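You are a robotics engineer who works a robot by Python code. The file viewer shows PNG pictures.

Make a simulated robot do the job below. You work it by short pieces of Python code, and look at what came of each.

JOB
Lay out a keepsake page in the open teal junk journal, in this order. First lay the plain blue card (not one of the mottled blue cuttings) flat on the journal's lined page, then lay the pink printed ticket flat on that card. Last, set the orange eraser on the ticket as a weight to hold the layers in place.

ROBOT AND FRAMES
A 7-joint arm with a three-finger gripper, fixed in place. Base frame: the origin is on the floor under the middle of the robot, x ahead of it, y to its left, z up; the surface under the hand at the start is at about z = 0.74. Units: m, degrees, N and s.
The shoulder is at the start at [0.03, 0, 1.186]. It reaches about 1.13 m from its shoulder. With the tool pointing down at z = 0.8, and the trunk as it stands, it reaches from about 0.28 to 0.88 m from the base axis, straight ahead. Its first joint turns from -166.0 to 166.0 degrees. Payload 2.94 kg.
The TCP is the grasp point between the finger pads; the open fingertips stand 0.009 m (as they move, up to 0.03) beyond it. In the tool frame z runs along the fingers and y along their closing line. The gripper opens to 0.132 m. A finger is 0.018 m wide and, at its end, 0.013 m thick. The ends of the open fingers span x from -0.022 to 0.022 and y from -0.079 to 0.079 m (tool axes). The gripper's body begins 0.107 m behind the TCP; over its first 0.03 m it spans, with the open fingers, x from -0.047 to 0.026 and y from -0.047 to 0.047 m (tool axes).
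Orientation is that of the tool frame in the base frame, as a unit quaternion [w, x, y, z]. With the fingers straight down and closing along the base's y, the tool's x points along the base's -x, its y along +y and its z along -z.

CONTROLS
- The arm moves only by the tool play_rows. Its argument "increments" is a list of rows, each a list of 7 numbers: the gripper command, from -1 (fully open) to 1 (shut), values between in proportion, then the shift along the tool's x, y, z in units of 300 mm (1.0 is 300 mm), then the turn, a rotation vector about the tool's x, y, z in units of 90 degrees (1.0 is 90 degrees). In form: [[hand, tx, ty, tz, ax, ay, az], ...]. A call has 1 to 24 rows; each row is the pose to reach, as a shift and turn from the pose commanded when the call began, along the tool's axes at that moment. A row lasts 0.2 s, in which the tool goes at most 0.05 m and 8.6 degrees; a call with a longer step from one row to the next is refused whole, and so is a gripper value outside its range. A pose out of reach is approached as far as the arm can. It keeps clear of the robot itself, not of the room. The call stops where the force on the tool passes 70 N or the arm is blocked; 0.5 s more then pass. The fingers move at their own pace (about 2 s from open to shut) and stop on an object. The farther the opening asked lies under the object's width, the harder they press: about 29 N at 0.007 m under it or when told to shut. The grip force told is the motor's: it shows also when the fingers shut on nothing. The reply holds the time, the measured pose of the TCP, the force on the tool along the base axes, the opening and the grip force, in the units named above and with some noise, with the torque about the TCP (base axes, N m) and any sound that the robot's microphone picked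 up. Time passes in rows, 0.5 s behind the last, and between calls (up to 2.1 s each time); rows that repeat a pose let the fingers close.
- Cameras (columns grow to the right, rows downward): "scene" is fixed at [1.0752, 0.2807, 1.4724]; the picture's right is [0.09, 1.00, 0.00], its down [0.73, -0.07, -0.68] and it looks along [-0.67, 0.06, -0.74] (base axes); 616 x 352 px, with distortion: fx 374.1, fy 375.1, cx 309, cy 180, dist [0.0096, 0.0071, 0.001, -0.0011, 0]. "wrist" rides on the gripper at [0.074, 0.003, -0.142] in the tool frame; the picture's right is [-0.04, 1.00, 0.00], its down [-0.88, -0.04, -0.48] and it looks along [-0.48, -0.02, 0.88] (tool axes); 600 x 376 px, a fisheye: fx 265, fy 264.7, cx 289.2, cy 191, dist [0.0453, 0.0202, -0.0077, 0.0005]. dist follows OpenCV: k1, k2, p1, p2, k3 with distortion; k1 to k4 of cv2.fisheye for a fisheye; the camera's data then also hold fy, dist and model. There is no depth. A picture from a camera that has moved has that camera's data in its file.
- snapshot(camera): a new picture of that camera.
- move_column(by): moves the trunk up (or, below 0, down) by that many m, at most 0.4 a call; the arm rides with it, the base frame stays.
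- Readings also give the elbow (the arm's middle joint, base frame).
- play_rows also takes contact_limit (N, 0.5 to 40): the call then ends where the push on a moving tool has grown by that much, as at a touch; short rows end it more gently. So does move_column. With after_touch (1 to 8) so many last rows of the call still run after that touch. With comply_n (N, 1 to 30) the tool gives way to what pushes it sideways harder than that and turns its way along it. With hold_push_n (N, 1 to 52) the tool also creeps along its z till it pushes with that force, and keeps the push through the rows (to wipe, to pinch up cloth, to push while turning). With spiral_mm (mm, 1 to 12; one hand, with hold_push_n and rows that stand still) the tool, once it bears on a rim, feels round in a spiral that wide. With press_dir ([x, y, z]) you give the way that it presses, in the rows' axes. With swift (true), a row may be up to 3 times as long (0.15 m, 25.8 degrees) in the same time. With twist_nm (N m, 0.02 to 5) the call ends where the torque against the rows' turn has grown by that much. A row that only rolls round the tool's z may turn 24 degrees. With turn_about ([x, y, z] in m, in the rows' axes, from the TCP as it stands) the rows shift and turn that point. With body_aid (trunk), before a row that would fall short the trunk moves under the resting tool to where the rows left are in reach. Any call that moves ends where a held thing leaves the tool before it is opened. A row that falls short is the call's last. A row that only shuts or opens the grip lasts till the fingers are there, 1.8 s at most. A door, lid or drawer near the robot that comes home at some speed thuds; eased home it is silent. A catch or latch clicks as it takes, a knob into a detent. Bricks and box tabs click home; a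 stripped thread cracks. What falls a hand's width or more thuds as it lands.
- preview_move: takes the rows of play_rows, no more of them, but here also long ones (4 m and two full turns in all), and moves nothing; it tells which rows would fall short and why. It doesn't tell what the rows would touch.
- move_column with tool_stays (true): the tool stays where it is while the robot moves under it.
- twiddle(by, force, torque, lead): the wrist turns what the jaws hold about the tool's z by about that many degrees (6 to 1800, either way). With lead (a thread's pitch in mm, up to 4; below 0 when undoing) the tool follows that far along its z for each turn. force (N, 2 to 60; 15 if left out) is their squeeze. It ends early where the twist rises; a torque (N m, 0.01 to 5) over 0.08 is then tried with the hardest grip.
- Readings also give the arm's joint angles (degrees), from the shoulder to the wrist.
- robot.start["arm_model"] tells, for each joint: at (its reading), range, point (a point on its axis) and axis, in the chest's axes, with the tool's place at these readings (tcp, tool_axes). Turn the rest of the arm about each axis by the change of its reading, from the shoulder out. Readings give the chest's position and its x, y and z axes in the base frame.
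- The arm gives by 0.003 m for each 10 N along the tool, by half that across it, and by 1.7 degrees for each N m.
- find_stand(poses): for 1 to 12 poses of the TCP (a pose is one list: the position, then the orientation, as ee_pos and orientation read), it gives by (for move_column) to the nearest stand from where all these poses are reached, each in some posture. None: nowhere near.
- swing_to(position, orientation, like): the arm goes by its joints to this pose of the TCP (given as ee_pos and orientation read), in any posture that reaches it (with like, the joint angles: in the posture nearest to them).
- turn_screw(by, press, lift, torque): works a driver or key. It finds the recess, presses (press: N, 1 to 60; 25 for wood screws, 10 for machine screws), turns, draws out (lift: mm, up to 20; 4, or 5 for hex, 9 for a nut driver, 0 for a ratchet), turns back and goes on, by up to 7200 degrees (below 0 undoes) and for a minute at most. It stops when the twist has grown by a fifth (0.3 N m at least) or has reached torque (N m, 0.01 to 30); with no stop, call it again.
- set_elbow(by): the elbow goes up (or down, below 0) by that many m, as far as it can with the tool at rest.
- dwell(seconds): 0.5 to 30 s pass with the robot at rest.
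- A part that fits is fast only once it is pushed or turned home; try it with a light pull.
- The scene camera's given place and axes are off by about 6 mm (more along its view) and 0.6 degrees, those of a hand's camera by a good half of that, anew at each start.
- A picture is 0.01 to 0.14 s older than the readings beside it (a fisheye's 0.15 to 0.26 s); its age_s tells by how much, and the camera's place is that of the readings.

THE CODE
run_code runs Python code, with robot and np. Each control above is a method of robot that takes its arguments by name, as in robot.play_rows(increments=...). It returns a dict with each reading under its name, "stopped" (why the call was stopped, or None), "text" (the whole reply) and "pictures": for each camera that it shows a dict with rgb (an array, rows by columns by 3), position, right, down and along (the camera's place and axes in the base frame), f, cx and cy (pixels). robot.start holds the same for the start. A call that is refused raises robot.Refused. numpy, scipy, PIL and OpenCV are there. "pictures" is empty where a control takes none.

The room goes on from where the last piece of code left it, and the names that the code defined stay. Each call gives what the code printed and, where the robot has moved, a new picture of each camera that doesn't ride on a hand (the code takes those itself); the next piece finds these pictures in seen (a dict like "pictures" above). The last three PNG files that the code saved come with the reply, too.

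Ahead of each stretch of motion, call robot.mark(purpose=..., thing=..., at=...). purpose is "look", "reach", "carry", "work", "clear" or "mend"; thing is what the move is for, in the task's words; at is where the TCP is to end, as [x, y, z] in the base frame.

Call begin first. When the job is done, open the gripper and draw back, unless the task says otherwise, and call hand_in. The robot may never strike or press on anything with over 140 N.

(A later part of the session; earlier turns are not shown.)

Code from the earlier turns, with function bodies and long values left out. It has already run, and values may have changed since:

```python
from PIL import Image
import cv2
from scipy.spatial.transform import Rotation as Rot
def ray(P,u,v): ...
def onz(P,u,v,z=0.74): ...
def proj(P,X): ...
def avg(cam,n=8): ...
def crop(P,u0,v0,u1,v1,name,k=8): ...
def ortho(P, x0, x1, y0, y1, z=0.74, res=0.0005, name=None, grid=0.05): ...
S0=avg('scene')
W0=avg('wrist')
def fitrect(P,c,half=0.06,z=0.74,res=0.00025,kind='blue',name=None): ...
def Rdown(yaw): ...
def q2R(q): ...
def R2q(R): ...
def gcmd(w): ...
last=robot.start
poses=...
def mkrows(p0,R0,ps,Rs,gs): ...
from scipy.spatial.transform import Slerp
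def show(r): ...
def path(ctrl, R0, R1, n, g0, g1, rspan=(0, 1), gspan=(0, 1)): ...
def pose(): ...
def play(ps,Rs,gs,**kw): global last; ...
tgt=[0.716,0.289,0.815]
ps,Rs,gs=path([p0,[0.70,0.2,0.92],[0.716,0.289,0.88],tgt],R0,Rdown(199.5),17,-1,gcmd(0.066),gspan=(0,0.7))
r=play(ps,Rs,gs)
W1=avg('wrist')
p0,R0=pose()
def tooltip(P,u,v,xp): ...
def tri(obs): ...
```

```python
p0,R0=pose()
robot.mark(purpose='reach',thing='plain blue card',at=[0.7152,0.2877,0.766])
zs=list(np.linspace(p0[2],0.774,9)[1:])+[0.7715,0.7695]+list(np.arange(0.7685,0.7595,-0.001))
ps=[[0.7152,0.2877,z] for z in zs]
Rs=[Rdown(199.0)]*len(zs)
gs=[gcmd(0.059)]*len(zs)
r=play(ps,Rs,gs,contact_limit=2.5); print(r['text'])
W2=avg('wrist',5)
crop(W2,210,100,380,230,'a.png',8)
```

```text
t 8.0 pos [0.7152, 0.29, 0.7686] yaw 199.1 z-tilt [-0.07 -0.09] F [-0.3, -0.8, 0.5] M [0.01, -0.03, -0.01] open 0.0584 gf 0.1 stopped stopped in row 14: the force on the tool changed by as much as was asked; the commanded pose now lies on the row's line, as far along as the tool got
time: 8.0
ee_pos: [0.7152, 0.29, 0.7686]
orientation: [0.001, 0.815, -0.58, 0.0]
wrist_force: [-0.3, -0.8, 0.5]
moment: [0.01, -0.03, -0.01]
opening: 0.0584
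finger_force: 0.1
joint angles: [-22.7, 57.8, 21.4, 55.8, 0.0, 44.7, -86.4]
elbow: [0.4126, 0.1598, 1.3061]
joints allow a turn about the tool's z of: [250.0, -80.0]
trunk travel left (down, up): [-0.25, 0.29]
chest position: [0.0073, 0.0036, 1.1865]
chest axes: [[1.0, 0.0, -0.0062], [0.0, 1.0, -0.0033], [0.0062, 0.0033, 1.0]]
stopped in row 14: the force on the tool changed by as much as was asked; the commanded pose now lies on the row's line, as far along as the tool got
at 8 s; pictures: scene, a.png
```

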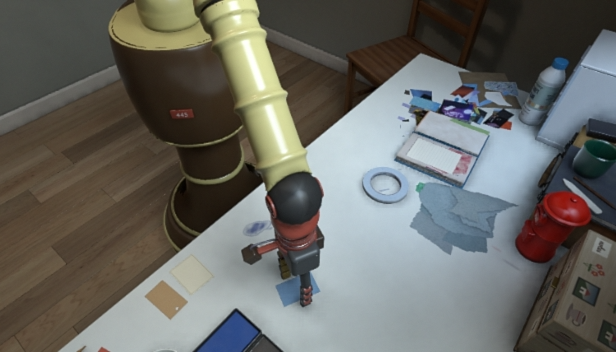

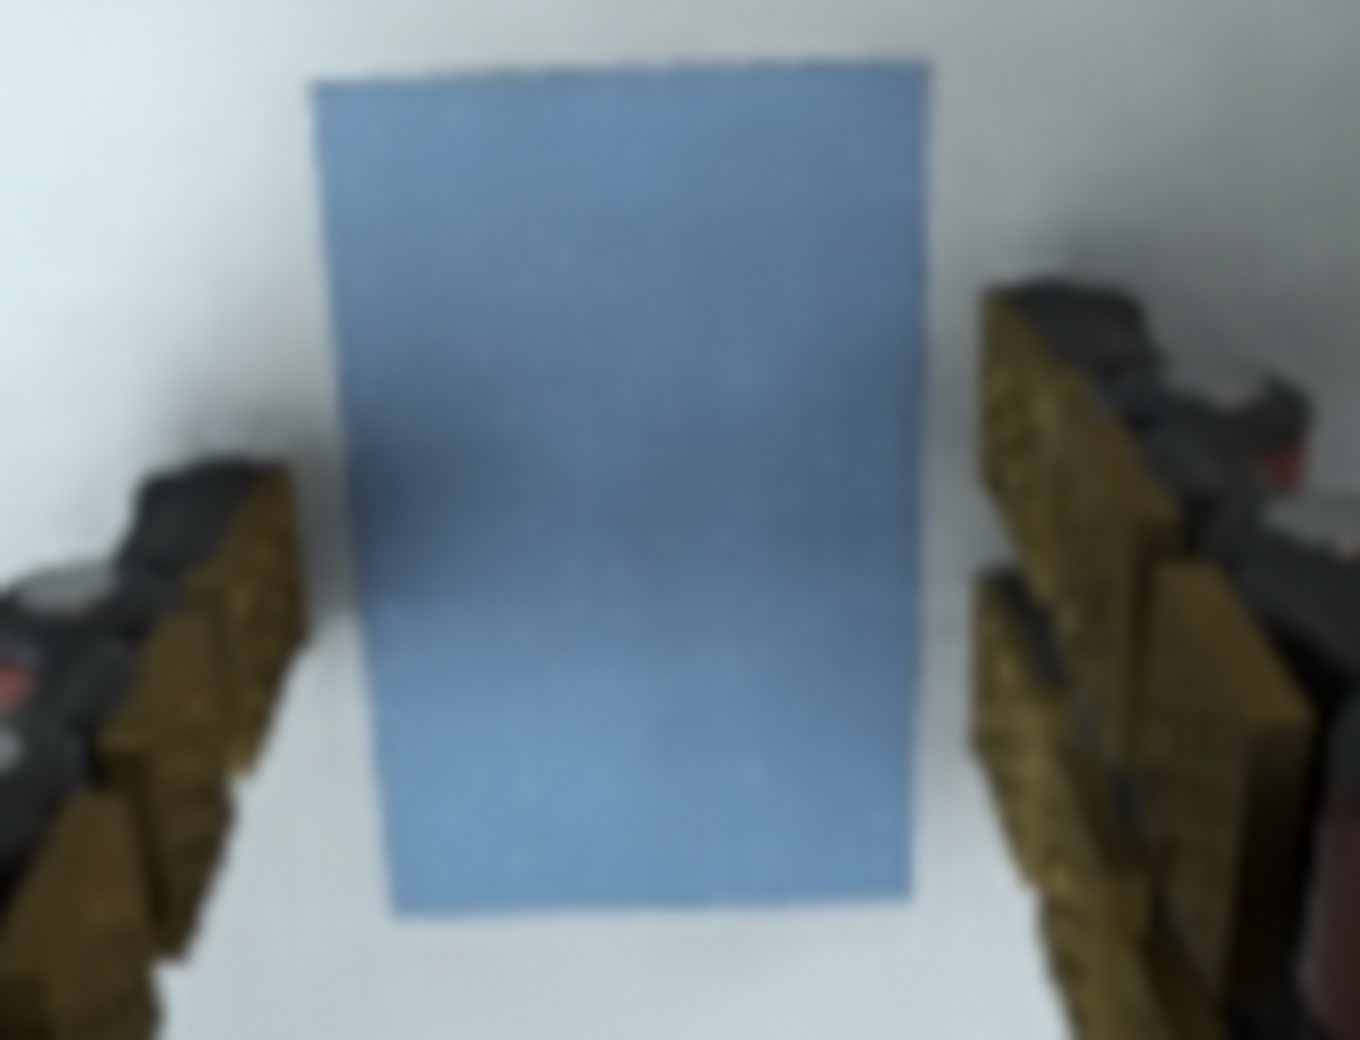

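```python
p0,R0=pose()
robot.mark(purpose='reach',thing='plain blue card',at=[0.7152,0.29,0.768])
ws=[0.055,0.051,0.046,0.046,0.046]
r=play([p0+[0,0,-0.0008]]*5,[R0]*5,[gcmd(w) for w in ws]); print(r['text'])
W3=avg('wrist',5)
crop(W3,210,100,380,230,'a.png',8)
```

```text
t 10.5 pos [0.7161, 0.2874, 0.7704] yaw 199.2 z-tilt [-0.03  0.16] F [-0.3, -0.8, 6.1] M [-0.04, -0.05, -0.03] open 0.0462 gf 1.9 stopped None
time: 10.5
ee_pos: [0.7161, 0.2874, 0.7704]
orientation: [-0.001, 0.815, -0.579, -0.001]
wrist_force: [-0.3, -0.8, 6.1]
mean force: [0.05, -0.26, 4.6]
moment: [-0.04, -0.05, -0.03]
opening: 0.0462
finger_force: 1.9
joint angles: [-22.7, 57.7, 21.5, 55.9, 0.3, 44.5, -86.7]
elbow: [0.4142, 0.1607, 1.3052]
joints allow a turn about the tool's z of: [250.0, -80.0]
trunk travel left (down, up): [-0.25, 0.29]
chest position: [0.007, 0.0034, 1.1854]
chest axes: [[1.0, 0.0, -0.0057], [0.0, 1.0, -0.0028], [0.0057, 0.0028, 1.0]]
at 11 s; pictures: scene, a.png
```

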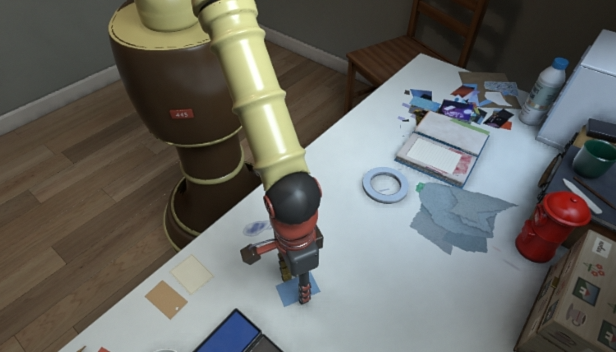

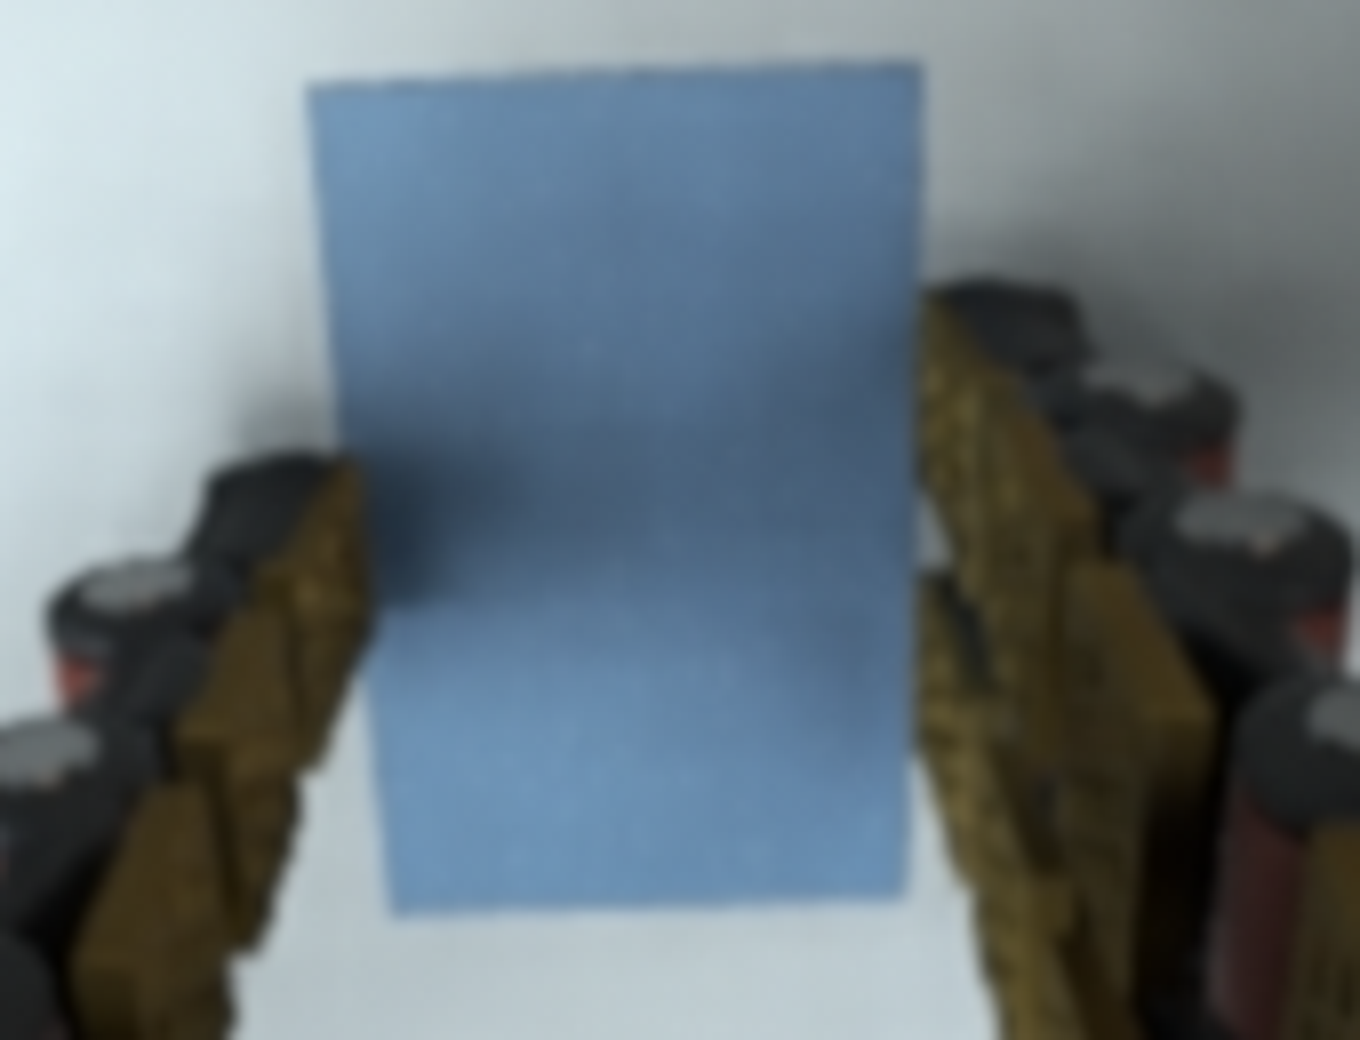

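```python
ss=[robot.snapshot(camera='wrist') for _ in range(16)]
print(ss[0]['text'])
W3=avg('wrist',16)
def enh(P,u0,v0,u1,v1,k=14,g=0.7):
    a=P['rgb'][v0:v1,u0:u1].astype(np.float32)
    a=cv2.resize(a,None,fx=k,fy=k,interpolation=cv2.INTER_CUBIC)
    a=a+1.2*(a-cv2.GaussianBlur(a,(0,0),k*1.0))
    return (255*np.clip(a/200,0,1)**g).astype(np.uint8)
Image.fromarray(np.hstack([enh(W3,230,140,280,200),enh(W3,305,135,355,195)])).save('a.png')
S3=avg('scene',8)
crop(S3,265,240,335,315,'b.png',13)
```

```text
taken
at 11 s; pictures: a.png, b.png
```

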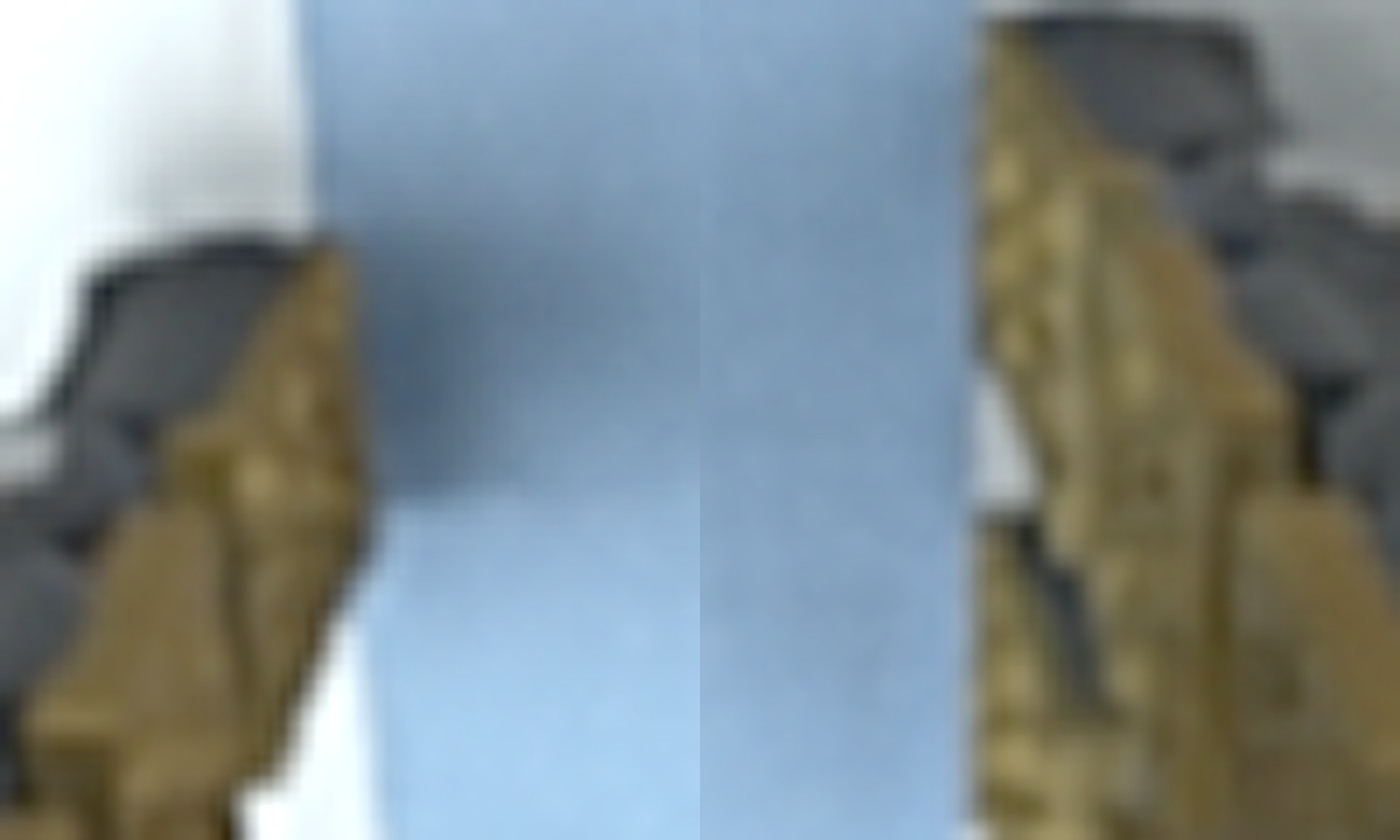

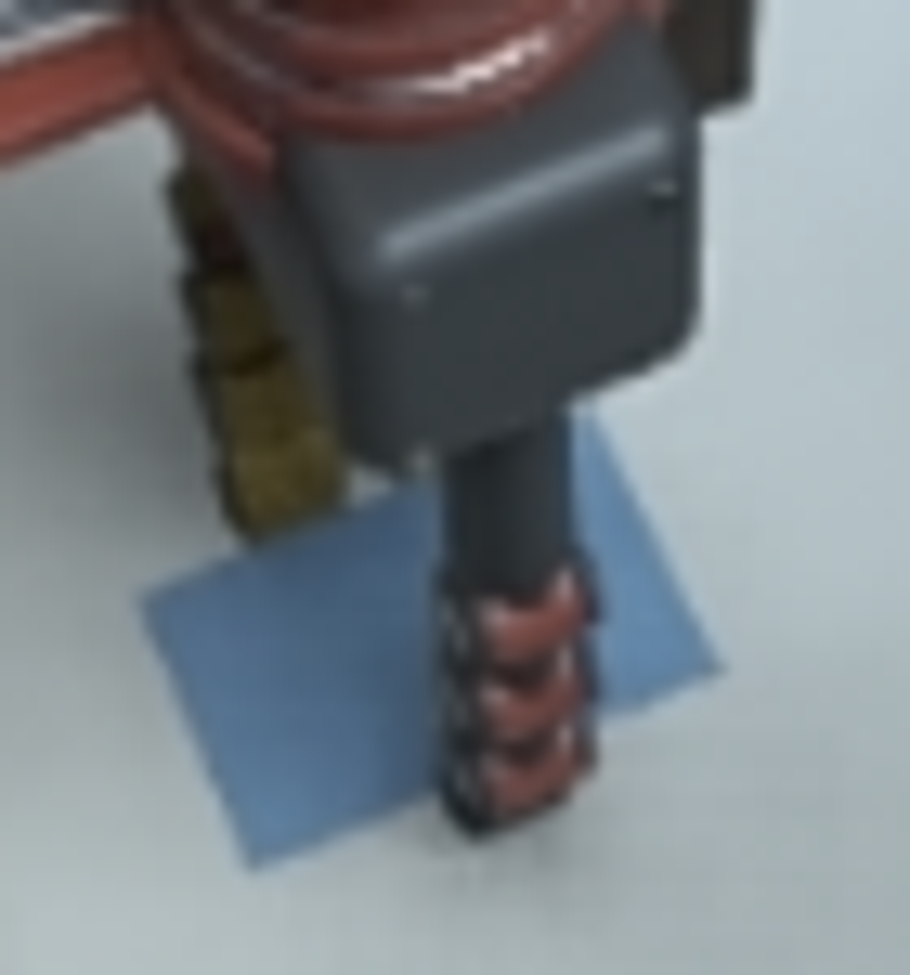

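```python
p0,R0=pose()
robot.mark(purpose='carry',thing='plain blue card',at=[0.716,0.288,0.795])
dz=[0.0015,0.003,0.006,0.011,0.018,0.025]
r=play([p0+[0,0,d] for d in dz],[R0]*len(dz),[gcmd(0.046)]*len(dz)); print(r['text'])
W4=avg('wrist',8)
crop(W4,210,100,380,230,'a.png',8)
```

```text
t 12.1 pos [0.7163, 0.2881, 0.7937] yaw 199.2 z-tilt [-0.09  0.07] F [-0.9, -0.2, 0.6] M [-0.02, 0.01, 0.0] open 0.0454 gf 0.1 stopped None
time: 12.1
ee_pos: [0.7163, 0.2881, 0.7937]
orientation: [0.0, 0.815, -0.579, -0.001]
wrist_force: [-0.9, -0.2, 0.6]
moment: [-0.02, 0.01, 0.0]
opening: 0.0454
finger_force: 0.1
joint angles: [-22.7, 55.3, 21.4, 57.3, 0.2, 45.7, -86.7]
elbow: [0.4075, 0.1615, 1.3258]
joints allow a turn about the tool's z of: [250.0, -80.0]
trunk travel left (down, up): [-0.25, 0.29]
chest position: [0.0082, 0.0036, 1.1848]
chest axes: [[1.0, 0.0, -0.0062], [0.0, 1.0, -0.0033], [0.0062, 0.0033, 1.0]]
at 12 s; pictures: scene, a.png
```

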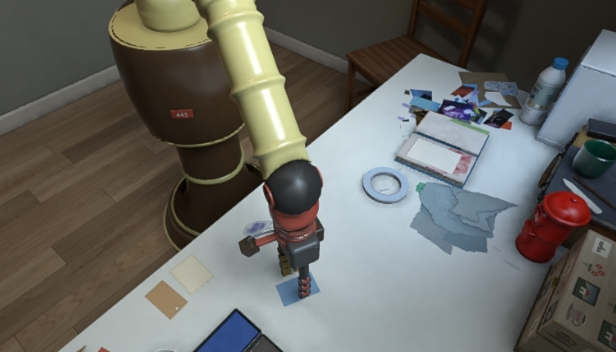

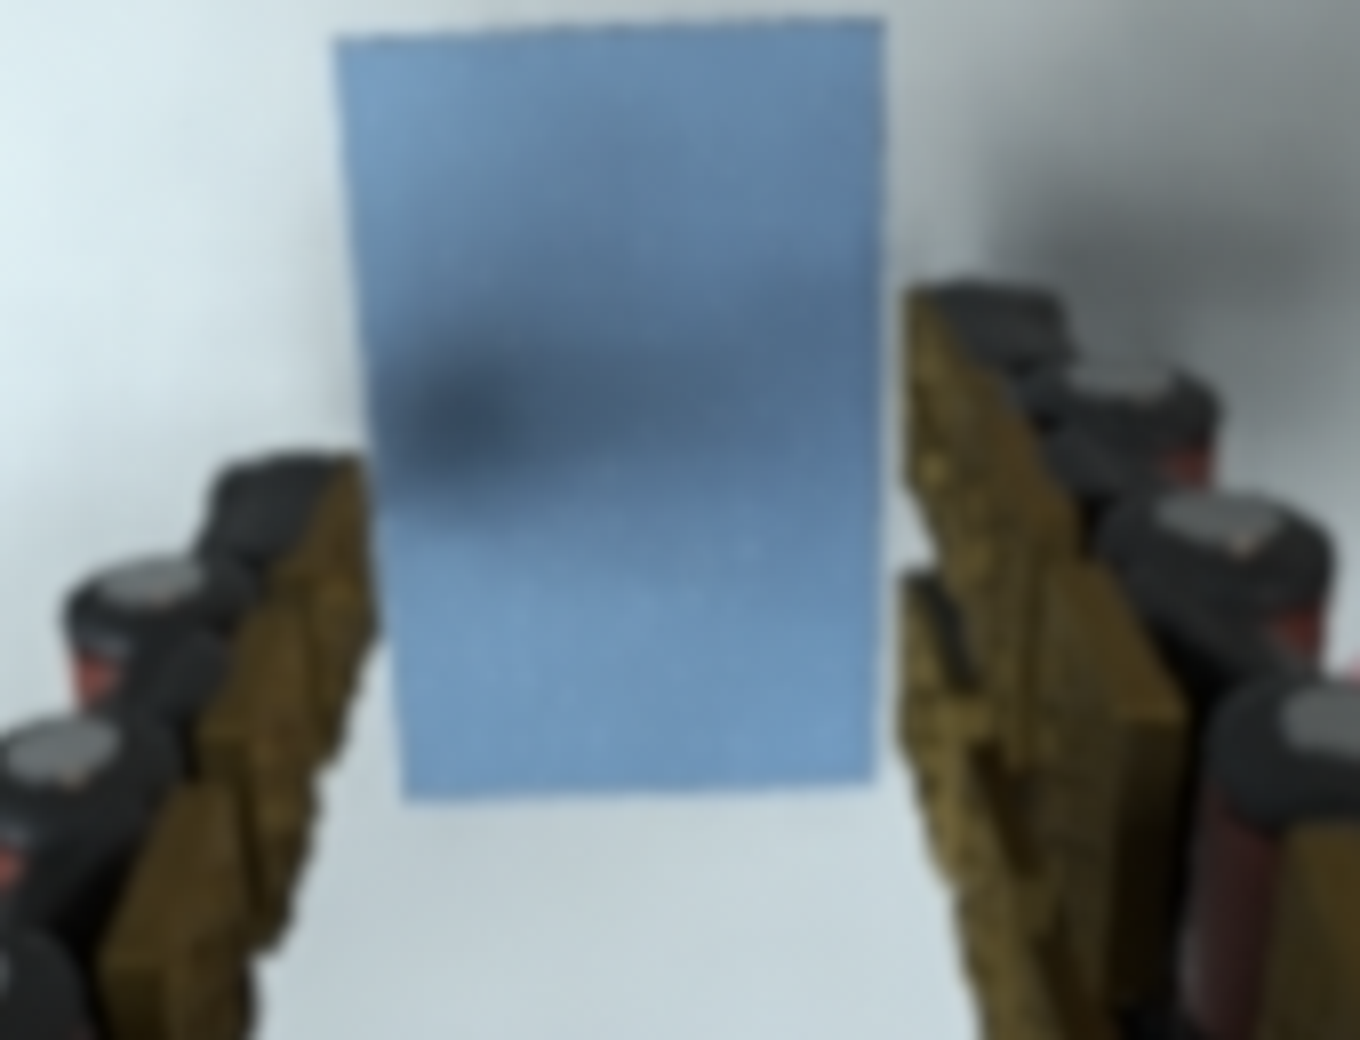

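```python
print(fitrect(W4,(0.716,0.289)), fitrect(W2,(0.716,0.289)))
import matplotlib; matplotlib.use('Agg'); import matplotlib.pyplot as plt
from scipy.ndimage import map_coordinates
def prof(P,a,b,ns=60):
    ua=proj(P,[list(a+(b-a)*t)+[0.74] for t in np.linspace(0.2,0.8,ns)])
    d=ua[-1]-ua[0]; d/=np.linalg.norm(d); n=np.array([-d[1],d[0]]); s=np.arange(-7,7.01,0.25)
    pts=ua[:,None,:]+s[None,:,None]*n
    return s,np.stack([map_coordinates(P['rgb'][...,c].astype(float),[pts[...,1],pts[...,0]],order=3).mean(0) for c in range(3)],1)
def corners(c,L,ang):
    a=np.radians(ang);u=np.array([np.cos(a),np.sin(a)]);v=np.array([-u[1],u[0]]);c=np.array(c)
    return [c+u*L[0]/2*i+v*L[1]/2*j for i,j in((1,1),(-1,1),(-1,-1),(1,-1))]
fig,ax=plt.subplots(4,4,figsize=(16,13))
for row,(P,C,nm) in enumerate([(W0,corners((0.6192,0.2945),(0.055,0.03),51.5),'W0 ticket'),(W0,corners((0.7163,0.2881),(0.08,0.05),108.7),'W0 card'),(S0,corners((0.7101,0.2899),(0.08,0.05),109.2),'S0 card'),(W4,corners((0.7163,0.2881),(0.08,0.05),108.7),'W4 card')]):
    for k in range(4):
        a,b=C[k],C[(k+1)%4]; s,pr=prof(P,a,b); m=(a+b)/2; nrm=m-np.mean(C,0); nrm/=np.linalg.norm(nrm)
        u1=proj(P,[list(a)+[0.74],list(b)+[0.74],list(m)+[0.74],list(m)+[0.741]]); d=u1[1]-u1[0]; d/=np.linalg.norm(d)
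        pxmm=abs(np.dot([-d[1],d[0]],u1[3]-u1[2])); facing=np.dot(nrm,P['position'][:2]-m)>0
        for c,cc in enumerate('rgb'): ax[row,k].plot(s,pr[:,c],cc)
        ax[row,k].set_title('%s facing=%s px/mm=%.2f'%(nm,facing,pxmm)); ax[row,k].grid()
plt.tight_layout(); plt.savefig('a.png',dpi=90)
W4=avg('wrist',16)
Image.fromarray(np.hstack([enh(W4,225,140,275,200),enh(W4,305,125,355,185)])).save('b.png')
Image.fromarray(np.hstack([enh(S0,80,195,125,250,16),enh(S0,170,195,215,250,16)])).save('c.png')
```

```text
(array([0.7184, 0.2886]), array([0.0821, 0.0509]), np.float64(109.3)) (array([0.716 , 0.2876]), array([0.0816, 0.0499]), np.float64(108.8))
Traceback (most recent call last):
  File "code10", line 3, in <module>
    import matplotlib; matplotlib.use('Agg'); import matplotlib.pyplot as plt
    ^^^^^^^^^^^^^^^^^
ModuleNotFoundError: No module named 'matplotlib'
at 12 s; pictures: none, as the robot has not moved
```

```python
from scipy.ndimage import map_coordinates
def prof(P,a,b,ns=60):
    ua=proj(P,[list(a+(b-a)*t)+[0.74] for t in np.linspace(0.2,0.8,ns)])
    d=ua[-1]-ua[0]; d/=np.linalg.norm(d); n=np.array([-d[1],d[0]]); s=np.arange(-7,7.01,0.25)
    pts=ua[:,None,:]+s[None,:,None]*n
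    return s,np.stack([map_coordinates(P['rgb'][...,c].astype(float),[pts[...,1],pts[...,0]],order=3).mean(0) for c in range(3)],1)
def corners(c,L,ang):
    a=np.radians(ang);u=np.array([np.cos(a),np.sin(a)]);v=np.array([-u[1],u[0]]);c=np.array(c)
    return [c+u*L[0]/2*i+v*L[1]/2*j for i,j in((1,1),(-1,1),(-1,-1),(1,-1))]
can=np.full((1200,1600,3),255,np.uint8)
for row,(P,C,nm) in enumerate([(W0,corners((0.6192,0.2945),(0.055,0.03),51.5),'W0 ticket'),(W0,corners((0.7163,0.2881),(0.08,0.05),108.7),'W0 card'),(S0,corners((0.7101,0.2899),(0.08,0.05),109.2),'S0 card'),(S0,corners((0.6119,0.2952),(0.055,0.03),50.6),'S0 ticket')]):
    for k in range(4):
        a,b=C[k],C[(k+1)%4]; s,pr=prof(P,a,b); m=(a+b)/2; nrm=m-np.mean(C,0); nrm/=np.linalg.norm(nrm)
        u1=proj(P,[list(a)+[0.74],list(b)+[0.74],list(m)+[0.74],list(m)+[0.741]]); d=u1[1]-u1[0]; d/=np.linalg.norm(d)
        pxmm=abs(np.dot([-d[1],d[0]],u1[3]-u1[2])); facing=np.dot(nrm,P['position'][:2]-m)>0
        for c,cc in enumerate([(255,0,0),(0,160,0),(0,0,255)]):
            cv2.polylines(can,[np.stack([k*400+200+s*27,row*300+295-(pr[:,c]-80)*1.7],1).astype(np.int32)],False,cc,1,cv2.LINE_AA)
        cv2.putText(can,'%s facing=%s px/mm=%.2f'%(nm,facing,pxmm),(k*400+5,row*300+15),0,0.5,(0,0,0),1)
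Image.fromarray(can).save('a.png')
W4=avg('wrist',16)
Image.fromarray(np.hstack([enh(W4,225,140,275,200),enh(W4,305,125,355,185)])).save('b.png')
Image.fromarray(np.hstack([enh(S0,80,195,125,250,16),enh(S0,170,195,215,250,16)])).save('c.png')
```

```text
at 12 s; pictures: a.png, b.png, c.png
```

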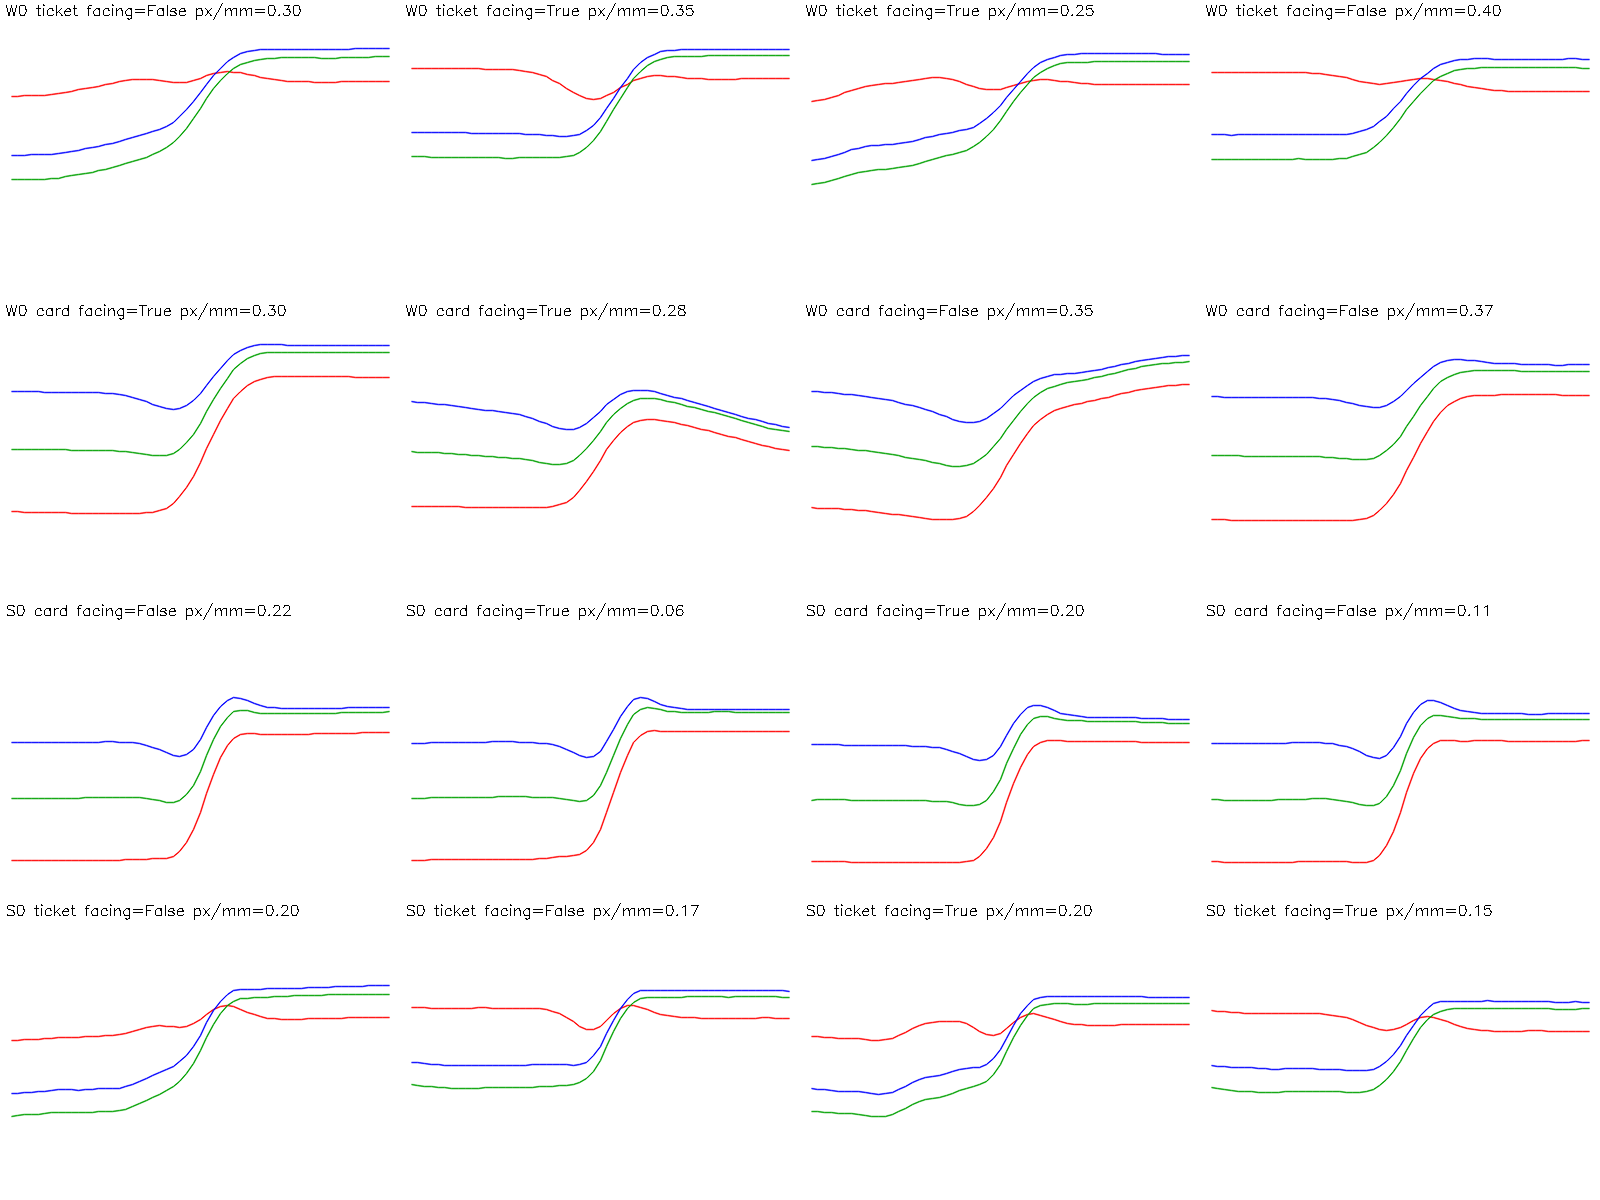

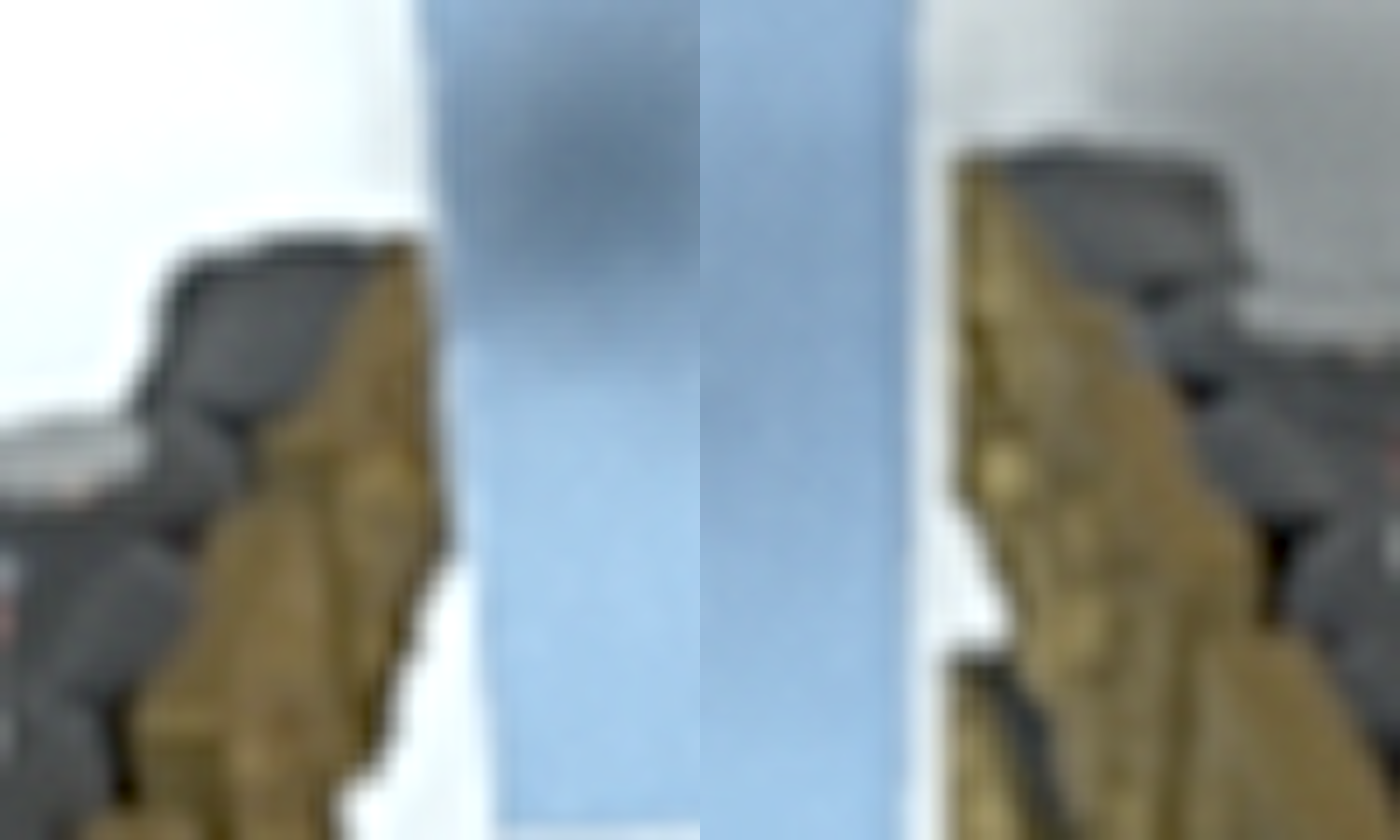

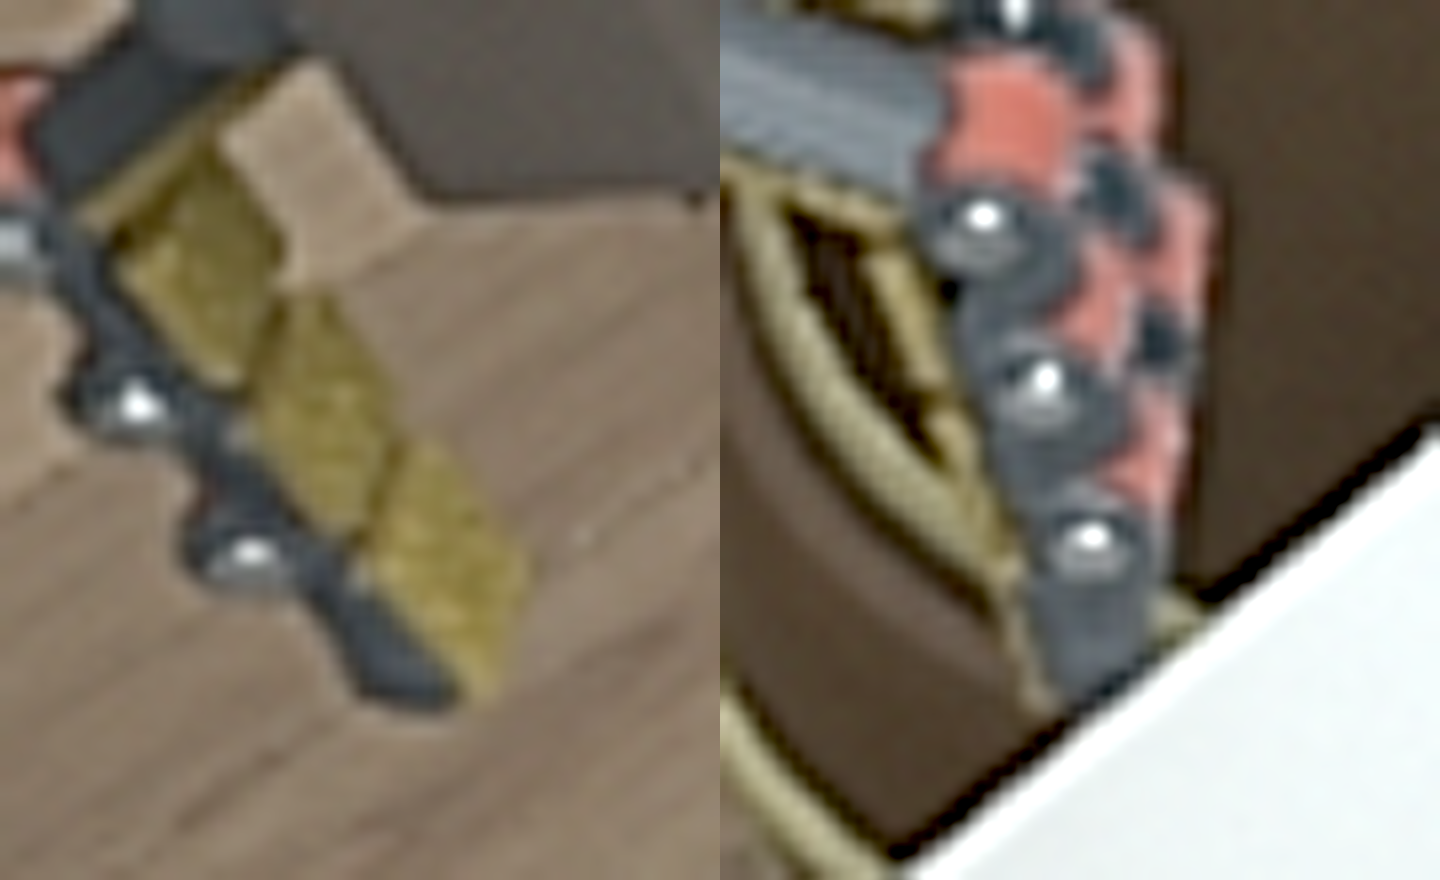

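```python
s2=np.sqrt(0.5)
def uv2xy(u,v): return np.array([(u-v)*s2,(u+v)*s2])
def xy2uv(p): return np.array([(p[0]+p[1])*s2,(p[1]-p[0])*s2])
def edge(P,vs,z=0.74,u0=0.42,u1=0.48):
    out=[]
    us=np.arange(u0,u1,0.0002)
    for v in vs:
        uv=proj(P,[list(uv2xy(u,v))+[z] for u in us])
        if uv[:,0].min()<2 or uv[:,1].min()<2 or uv[:,0].max()>P['rgb'].shape[1]-3 or uv[:,1].max()>P['rgb'].shape[0]-3: out.append(np.nan); continue
        b=map_coordinates(P['rgb'][...,2].astype(float),[uv[:,1],uv[:,0]],order=3)
        g=np.gradient(b); i=np.argmax(g); out.append(us[i])
    return np.round(out,4)
vs=np.arange(-0.50,-0.05,0.04); print(vs.round(2))
for nm,P in (('S0',S0),('W0',W0),('W1',W1),('W2',W2),('W4',W4)): print(nm,edge(P,vs))
print(xy2uv((0.7163,0.2881)),xy2uv((0.6192,0.2945)))
e=uv2xy(0.47,-0.31); e2=uv2xy(0.425,-0.31)
p0,R0=pose()
print(robot.preview_move(increments=mkrows(p0,R0,[(0.71,0.303,0.77),list(e)+[0.77],list(e2)+[0.765],list(e2)+[0.83],(0.36,0.695,0.84)],[Rdown(199),Rdown(135),Rdown(135),Rdown(135),Rdown(141)],[0]*5))['text'])
```

```text
[-0.5  -0.46 -0.42 -0.38 -0.34 -0.3  -0.26 -0.22 -0.18 -0.14 -0.1  -0.06]
S0 [0.444  0.4438 0.4436 0.4428 0.4432 0.4424 0.442  0.4416 0.4412 0.4408
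 0.4408 0.441 ]
W0 [0.4482 0.4484 0.4486 0.4488 0.449     nan    nan    nan    nan    nan
    nan    nan]
W1 [   nan    nan    nan    nan    nan 0.4478 0.4476 0.4364 0.4486 0.4484
 0.4486 0.4488]
W2 [   nan    nan    nan    nan    nan 0.4476 0.4474 0.448  0.4484 0.4488
 0.4472 0.449 ]
W4 [   nan    nan    nan    nan    nan 0.4484 0.4488 0.4478 0.4484 0.4482
 0.4486 0.448 ]
[ 0.71021805 -0.30278312] [ 0.64608347 -0.22959757]
every row is in reach
at 12 s; pictures: scene
```

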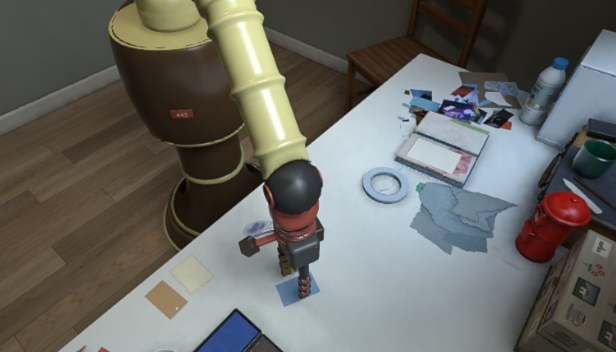

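```python
p0,R0=pose()
robot.mark(purpose='reach',thing='plain blue card',at=[0.7105,0.303,0.770])
t=np.array([0.7105,0.303])
fr=[0.25,0.5,0.75,0.92,1]+[1]*12
zs=[0.791,0.788,0.785,0.7815,0.778,0.775,0.773]+list(0.772-0.001*np.arange(10))
ps=[list(p0[:2]+(t-p0[:2])*f)+[z] for f,z in zip(fr,zs)]
r=play(ps,[R0]*len(ps),[gcmd(0.016)]*len(ps),contact_limit=2.5)
W5=avg('wrist',5)
crop(W5,210,80,380,230,'a.png',7)
```

```text
t 15.0 pos [0.7107, 0.3045, 0.7688] yaw 199.2 z-tilt [-0.25  0.04] F [0.3, -0.4, 0.4] M [0.02, -0.03, 0.03] open 0.0152 gf 0.1 stopped stopped in row 12: the force on the tool changed by as much as was asked; the commanded pose now lies on the row's line, as far along as the tool got
at 15 s; pictures: scene, a.png
```

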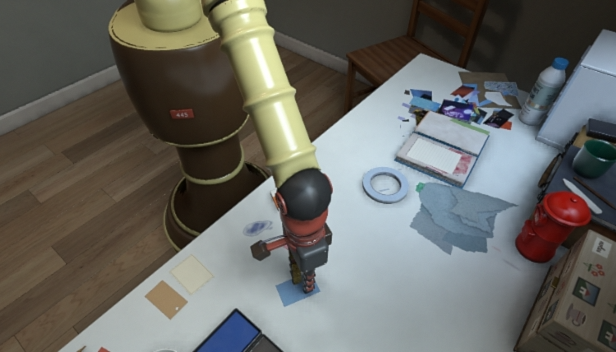

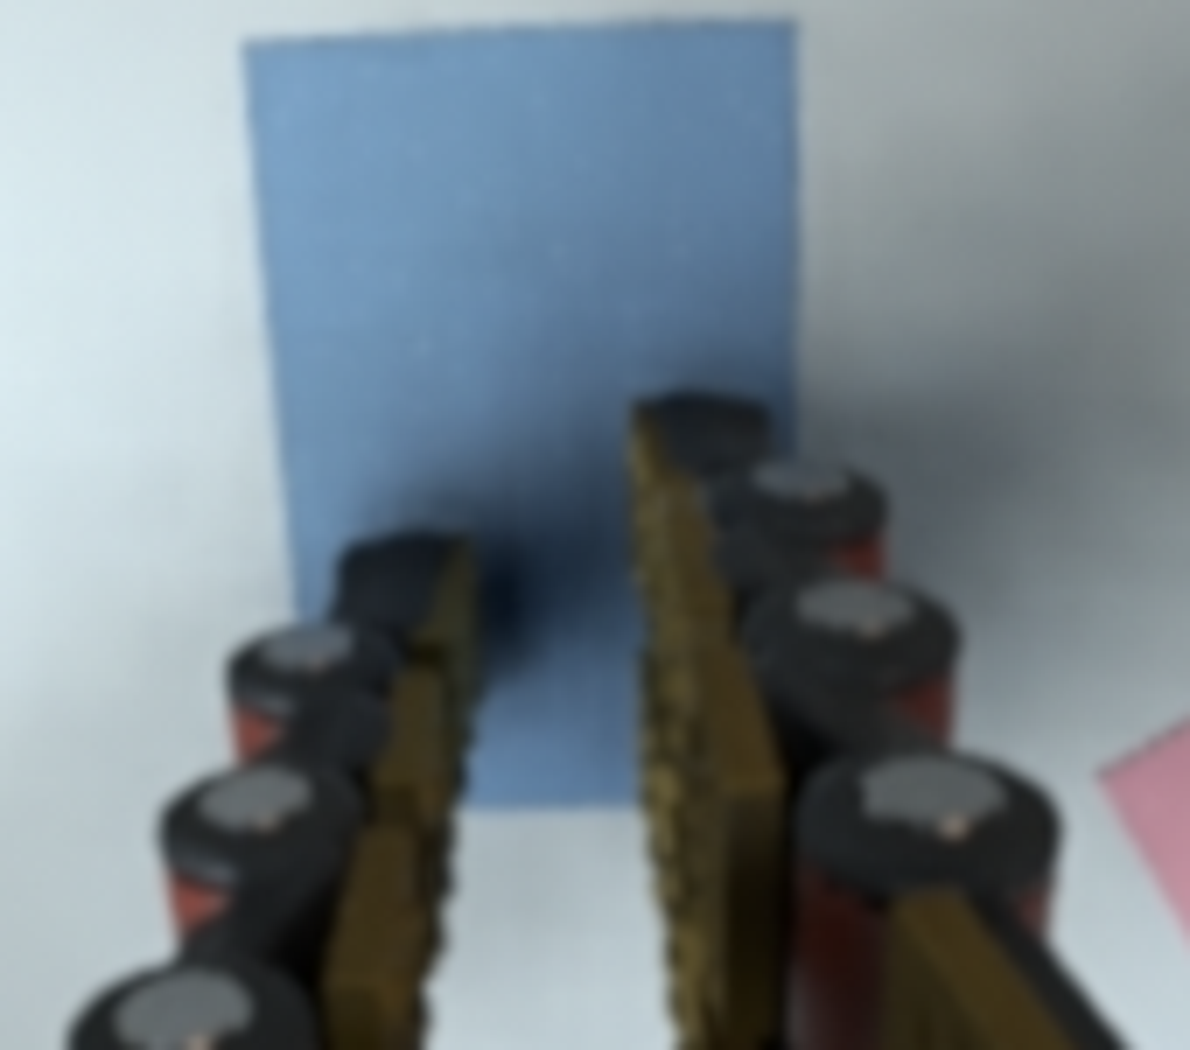

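```python
p0,R0=pose()
e=uv2xy(0.470,-0.305)
robot.mark(purpose='carry',thing='plain blue card',at=[e[0],e[1],0.769])
z=p0[2]
ps,Rs,gs=path([p0,list(uv2xy(0.68,-0.305))+[z],list(uv2xy(0.58,-0.305))+[z]],R0,Rdown(135),13,gcmd(0.016),gcmd(0.016))
ps=[p0]+list(ps); Rs=[R0]+list(Rs); gs=[gcmd(0.016)]*len(ps)
r=play(ps,Rs,gs,hold_push_n=4); print(r['text'])
W6=avg('wrist',5)
Image.fromarray(W6['rgb']).resize((1500,940),Image.LANCZOS).save('w.png')
```

```text
t 18.3 pos [0.6246, 0.1933, 0.7682] yaw 134.7 z-tilt [0.62 0.01] F [1.9, 0.8, 3.5] M [0.01, -0.08, -0.02] open 0.0152 gf 0.1 stopped None
time: 18.3
ee_pos: [0.6246, 0.1933, 0.7682]
orientation: [0.005, -0.38, 0.925, -0.002]
wrist_force: [1.9, 0.8, 3.5]
moment: [0.01, -0.08, -0.02]
opening: 0.0152
finger_force: 0.1
joint angles: [-18.0, 41.1, 32.7, 76.1, 0.0, 29.3, -26.7]
elbow: [0.3855, 0.1173, 1.3785]
joints allow a turn about the tool's z of: [190.0, -140.0]
trunk travel left (down, up): [-0.25, 0.29]
chest position: [0.0056, 0.0029, 1.1842]
chest axes: [[1.0, 0.0, -0.0054], [0.0, 1.0, -0.0027], [0.0054, 0.0027, 1.0]]
at 18 s; pictures: scene, w.png
```

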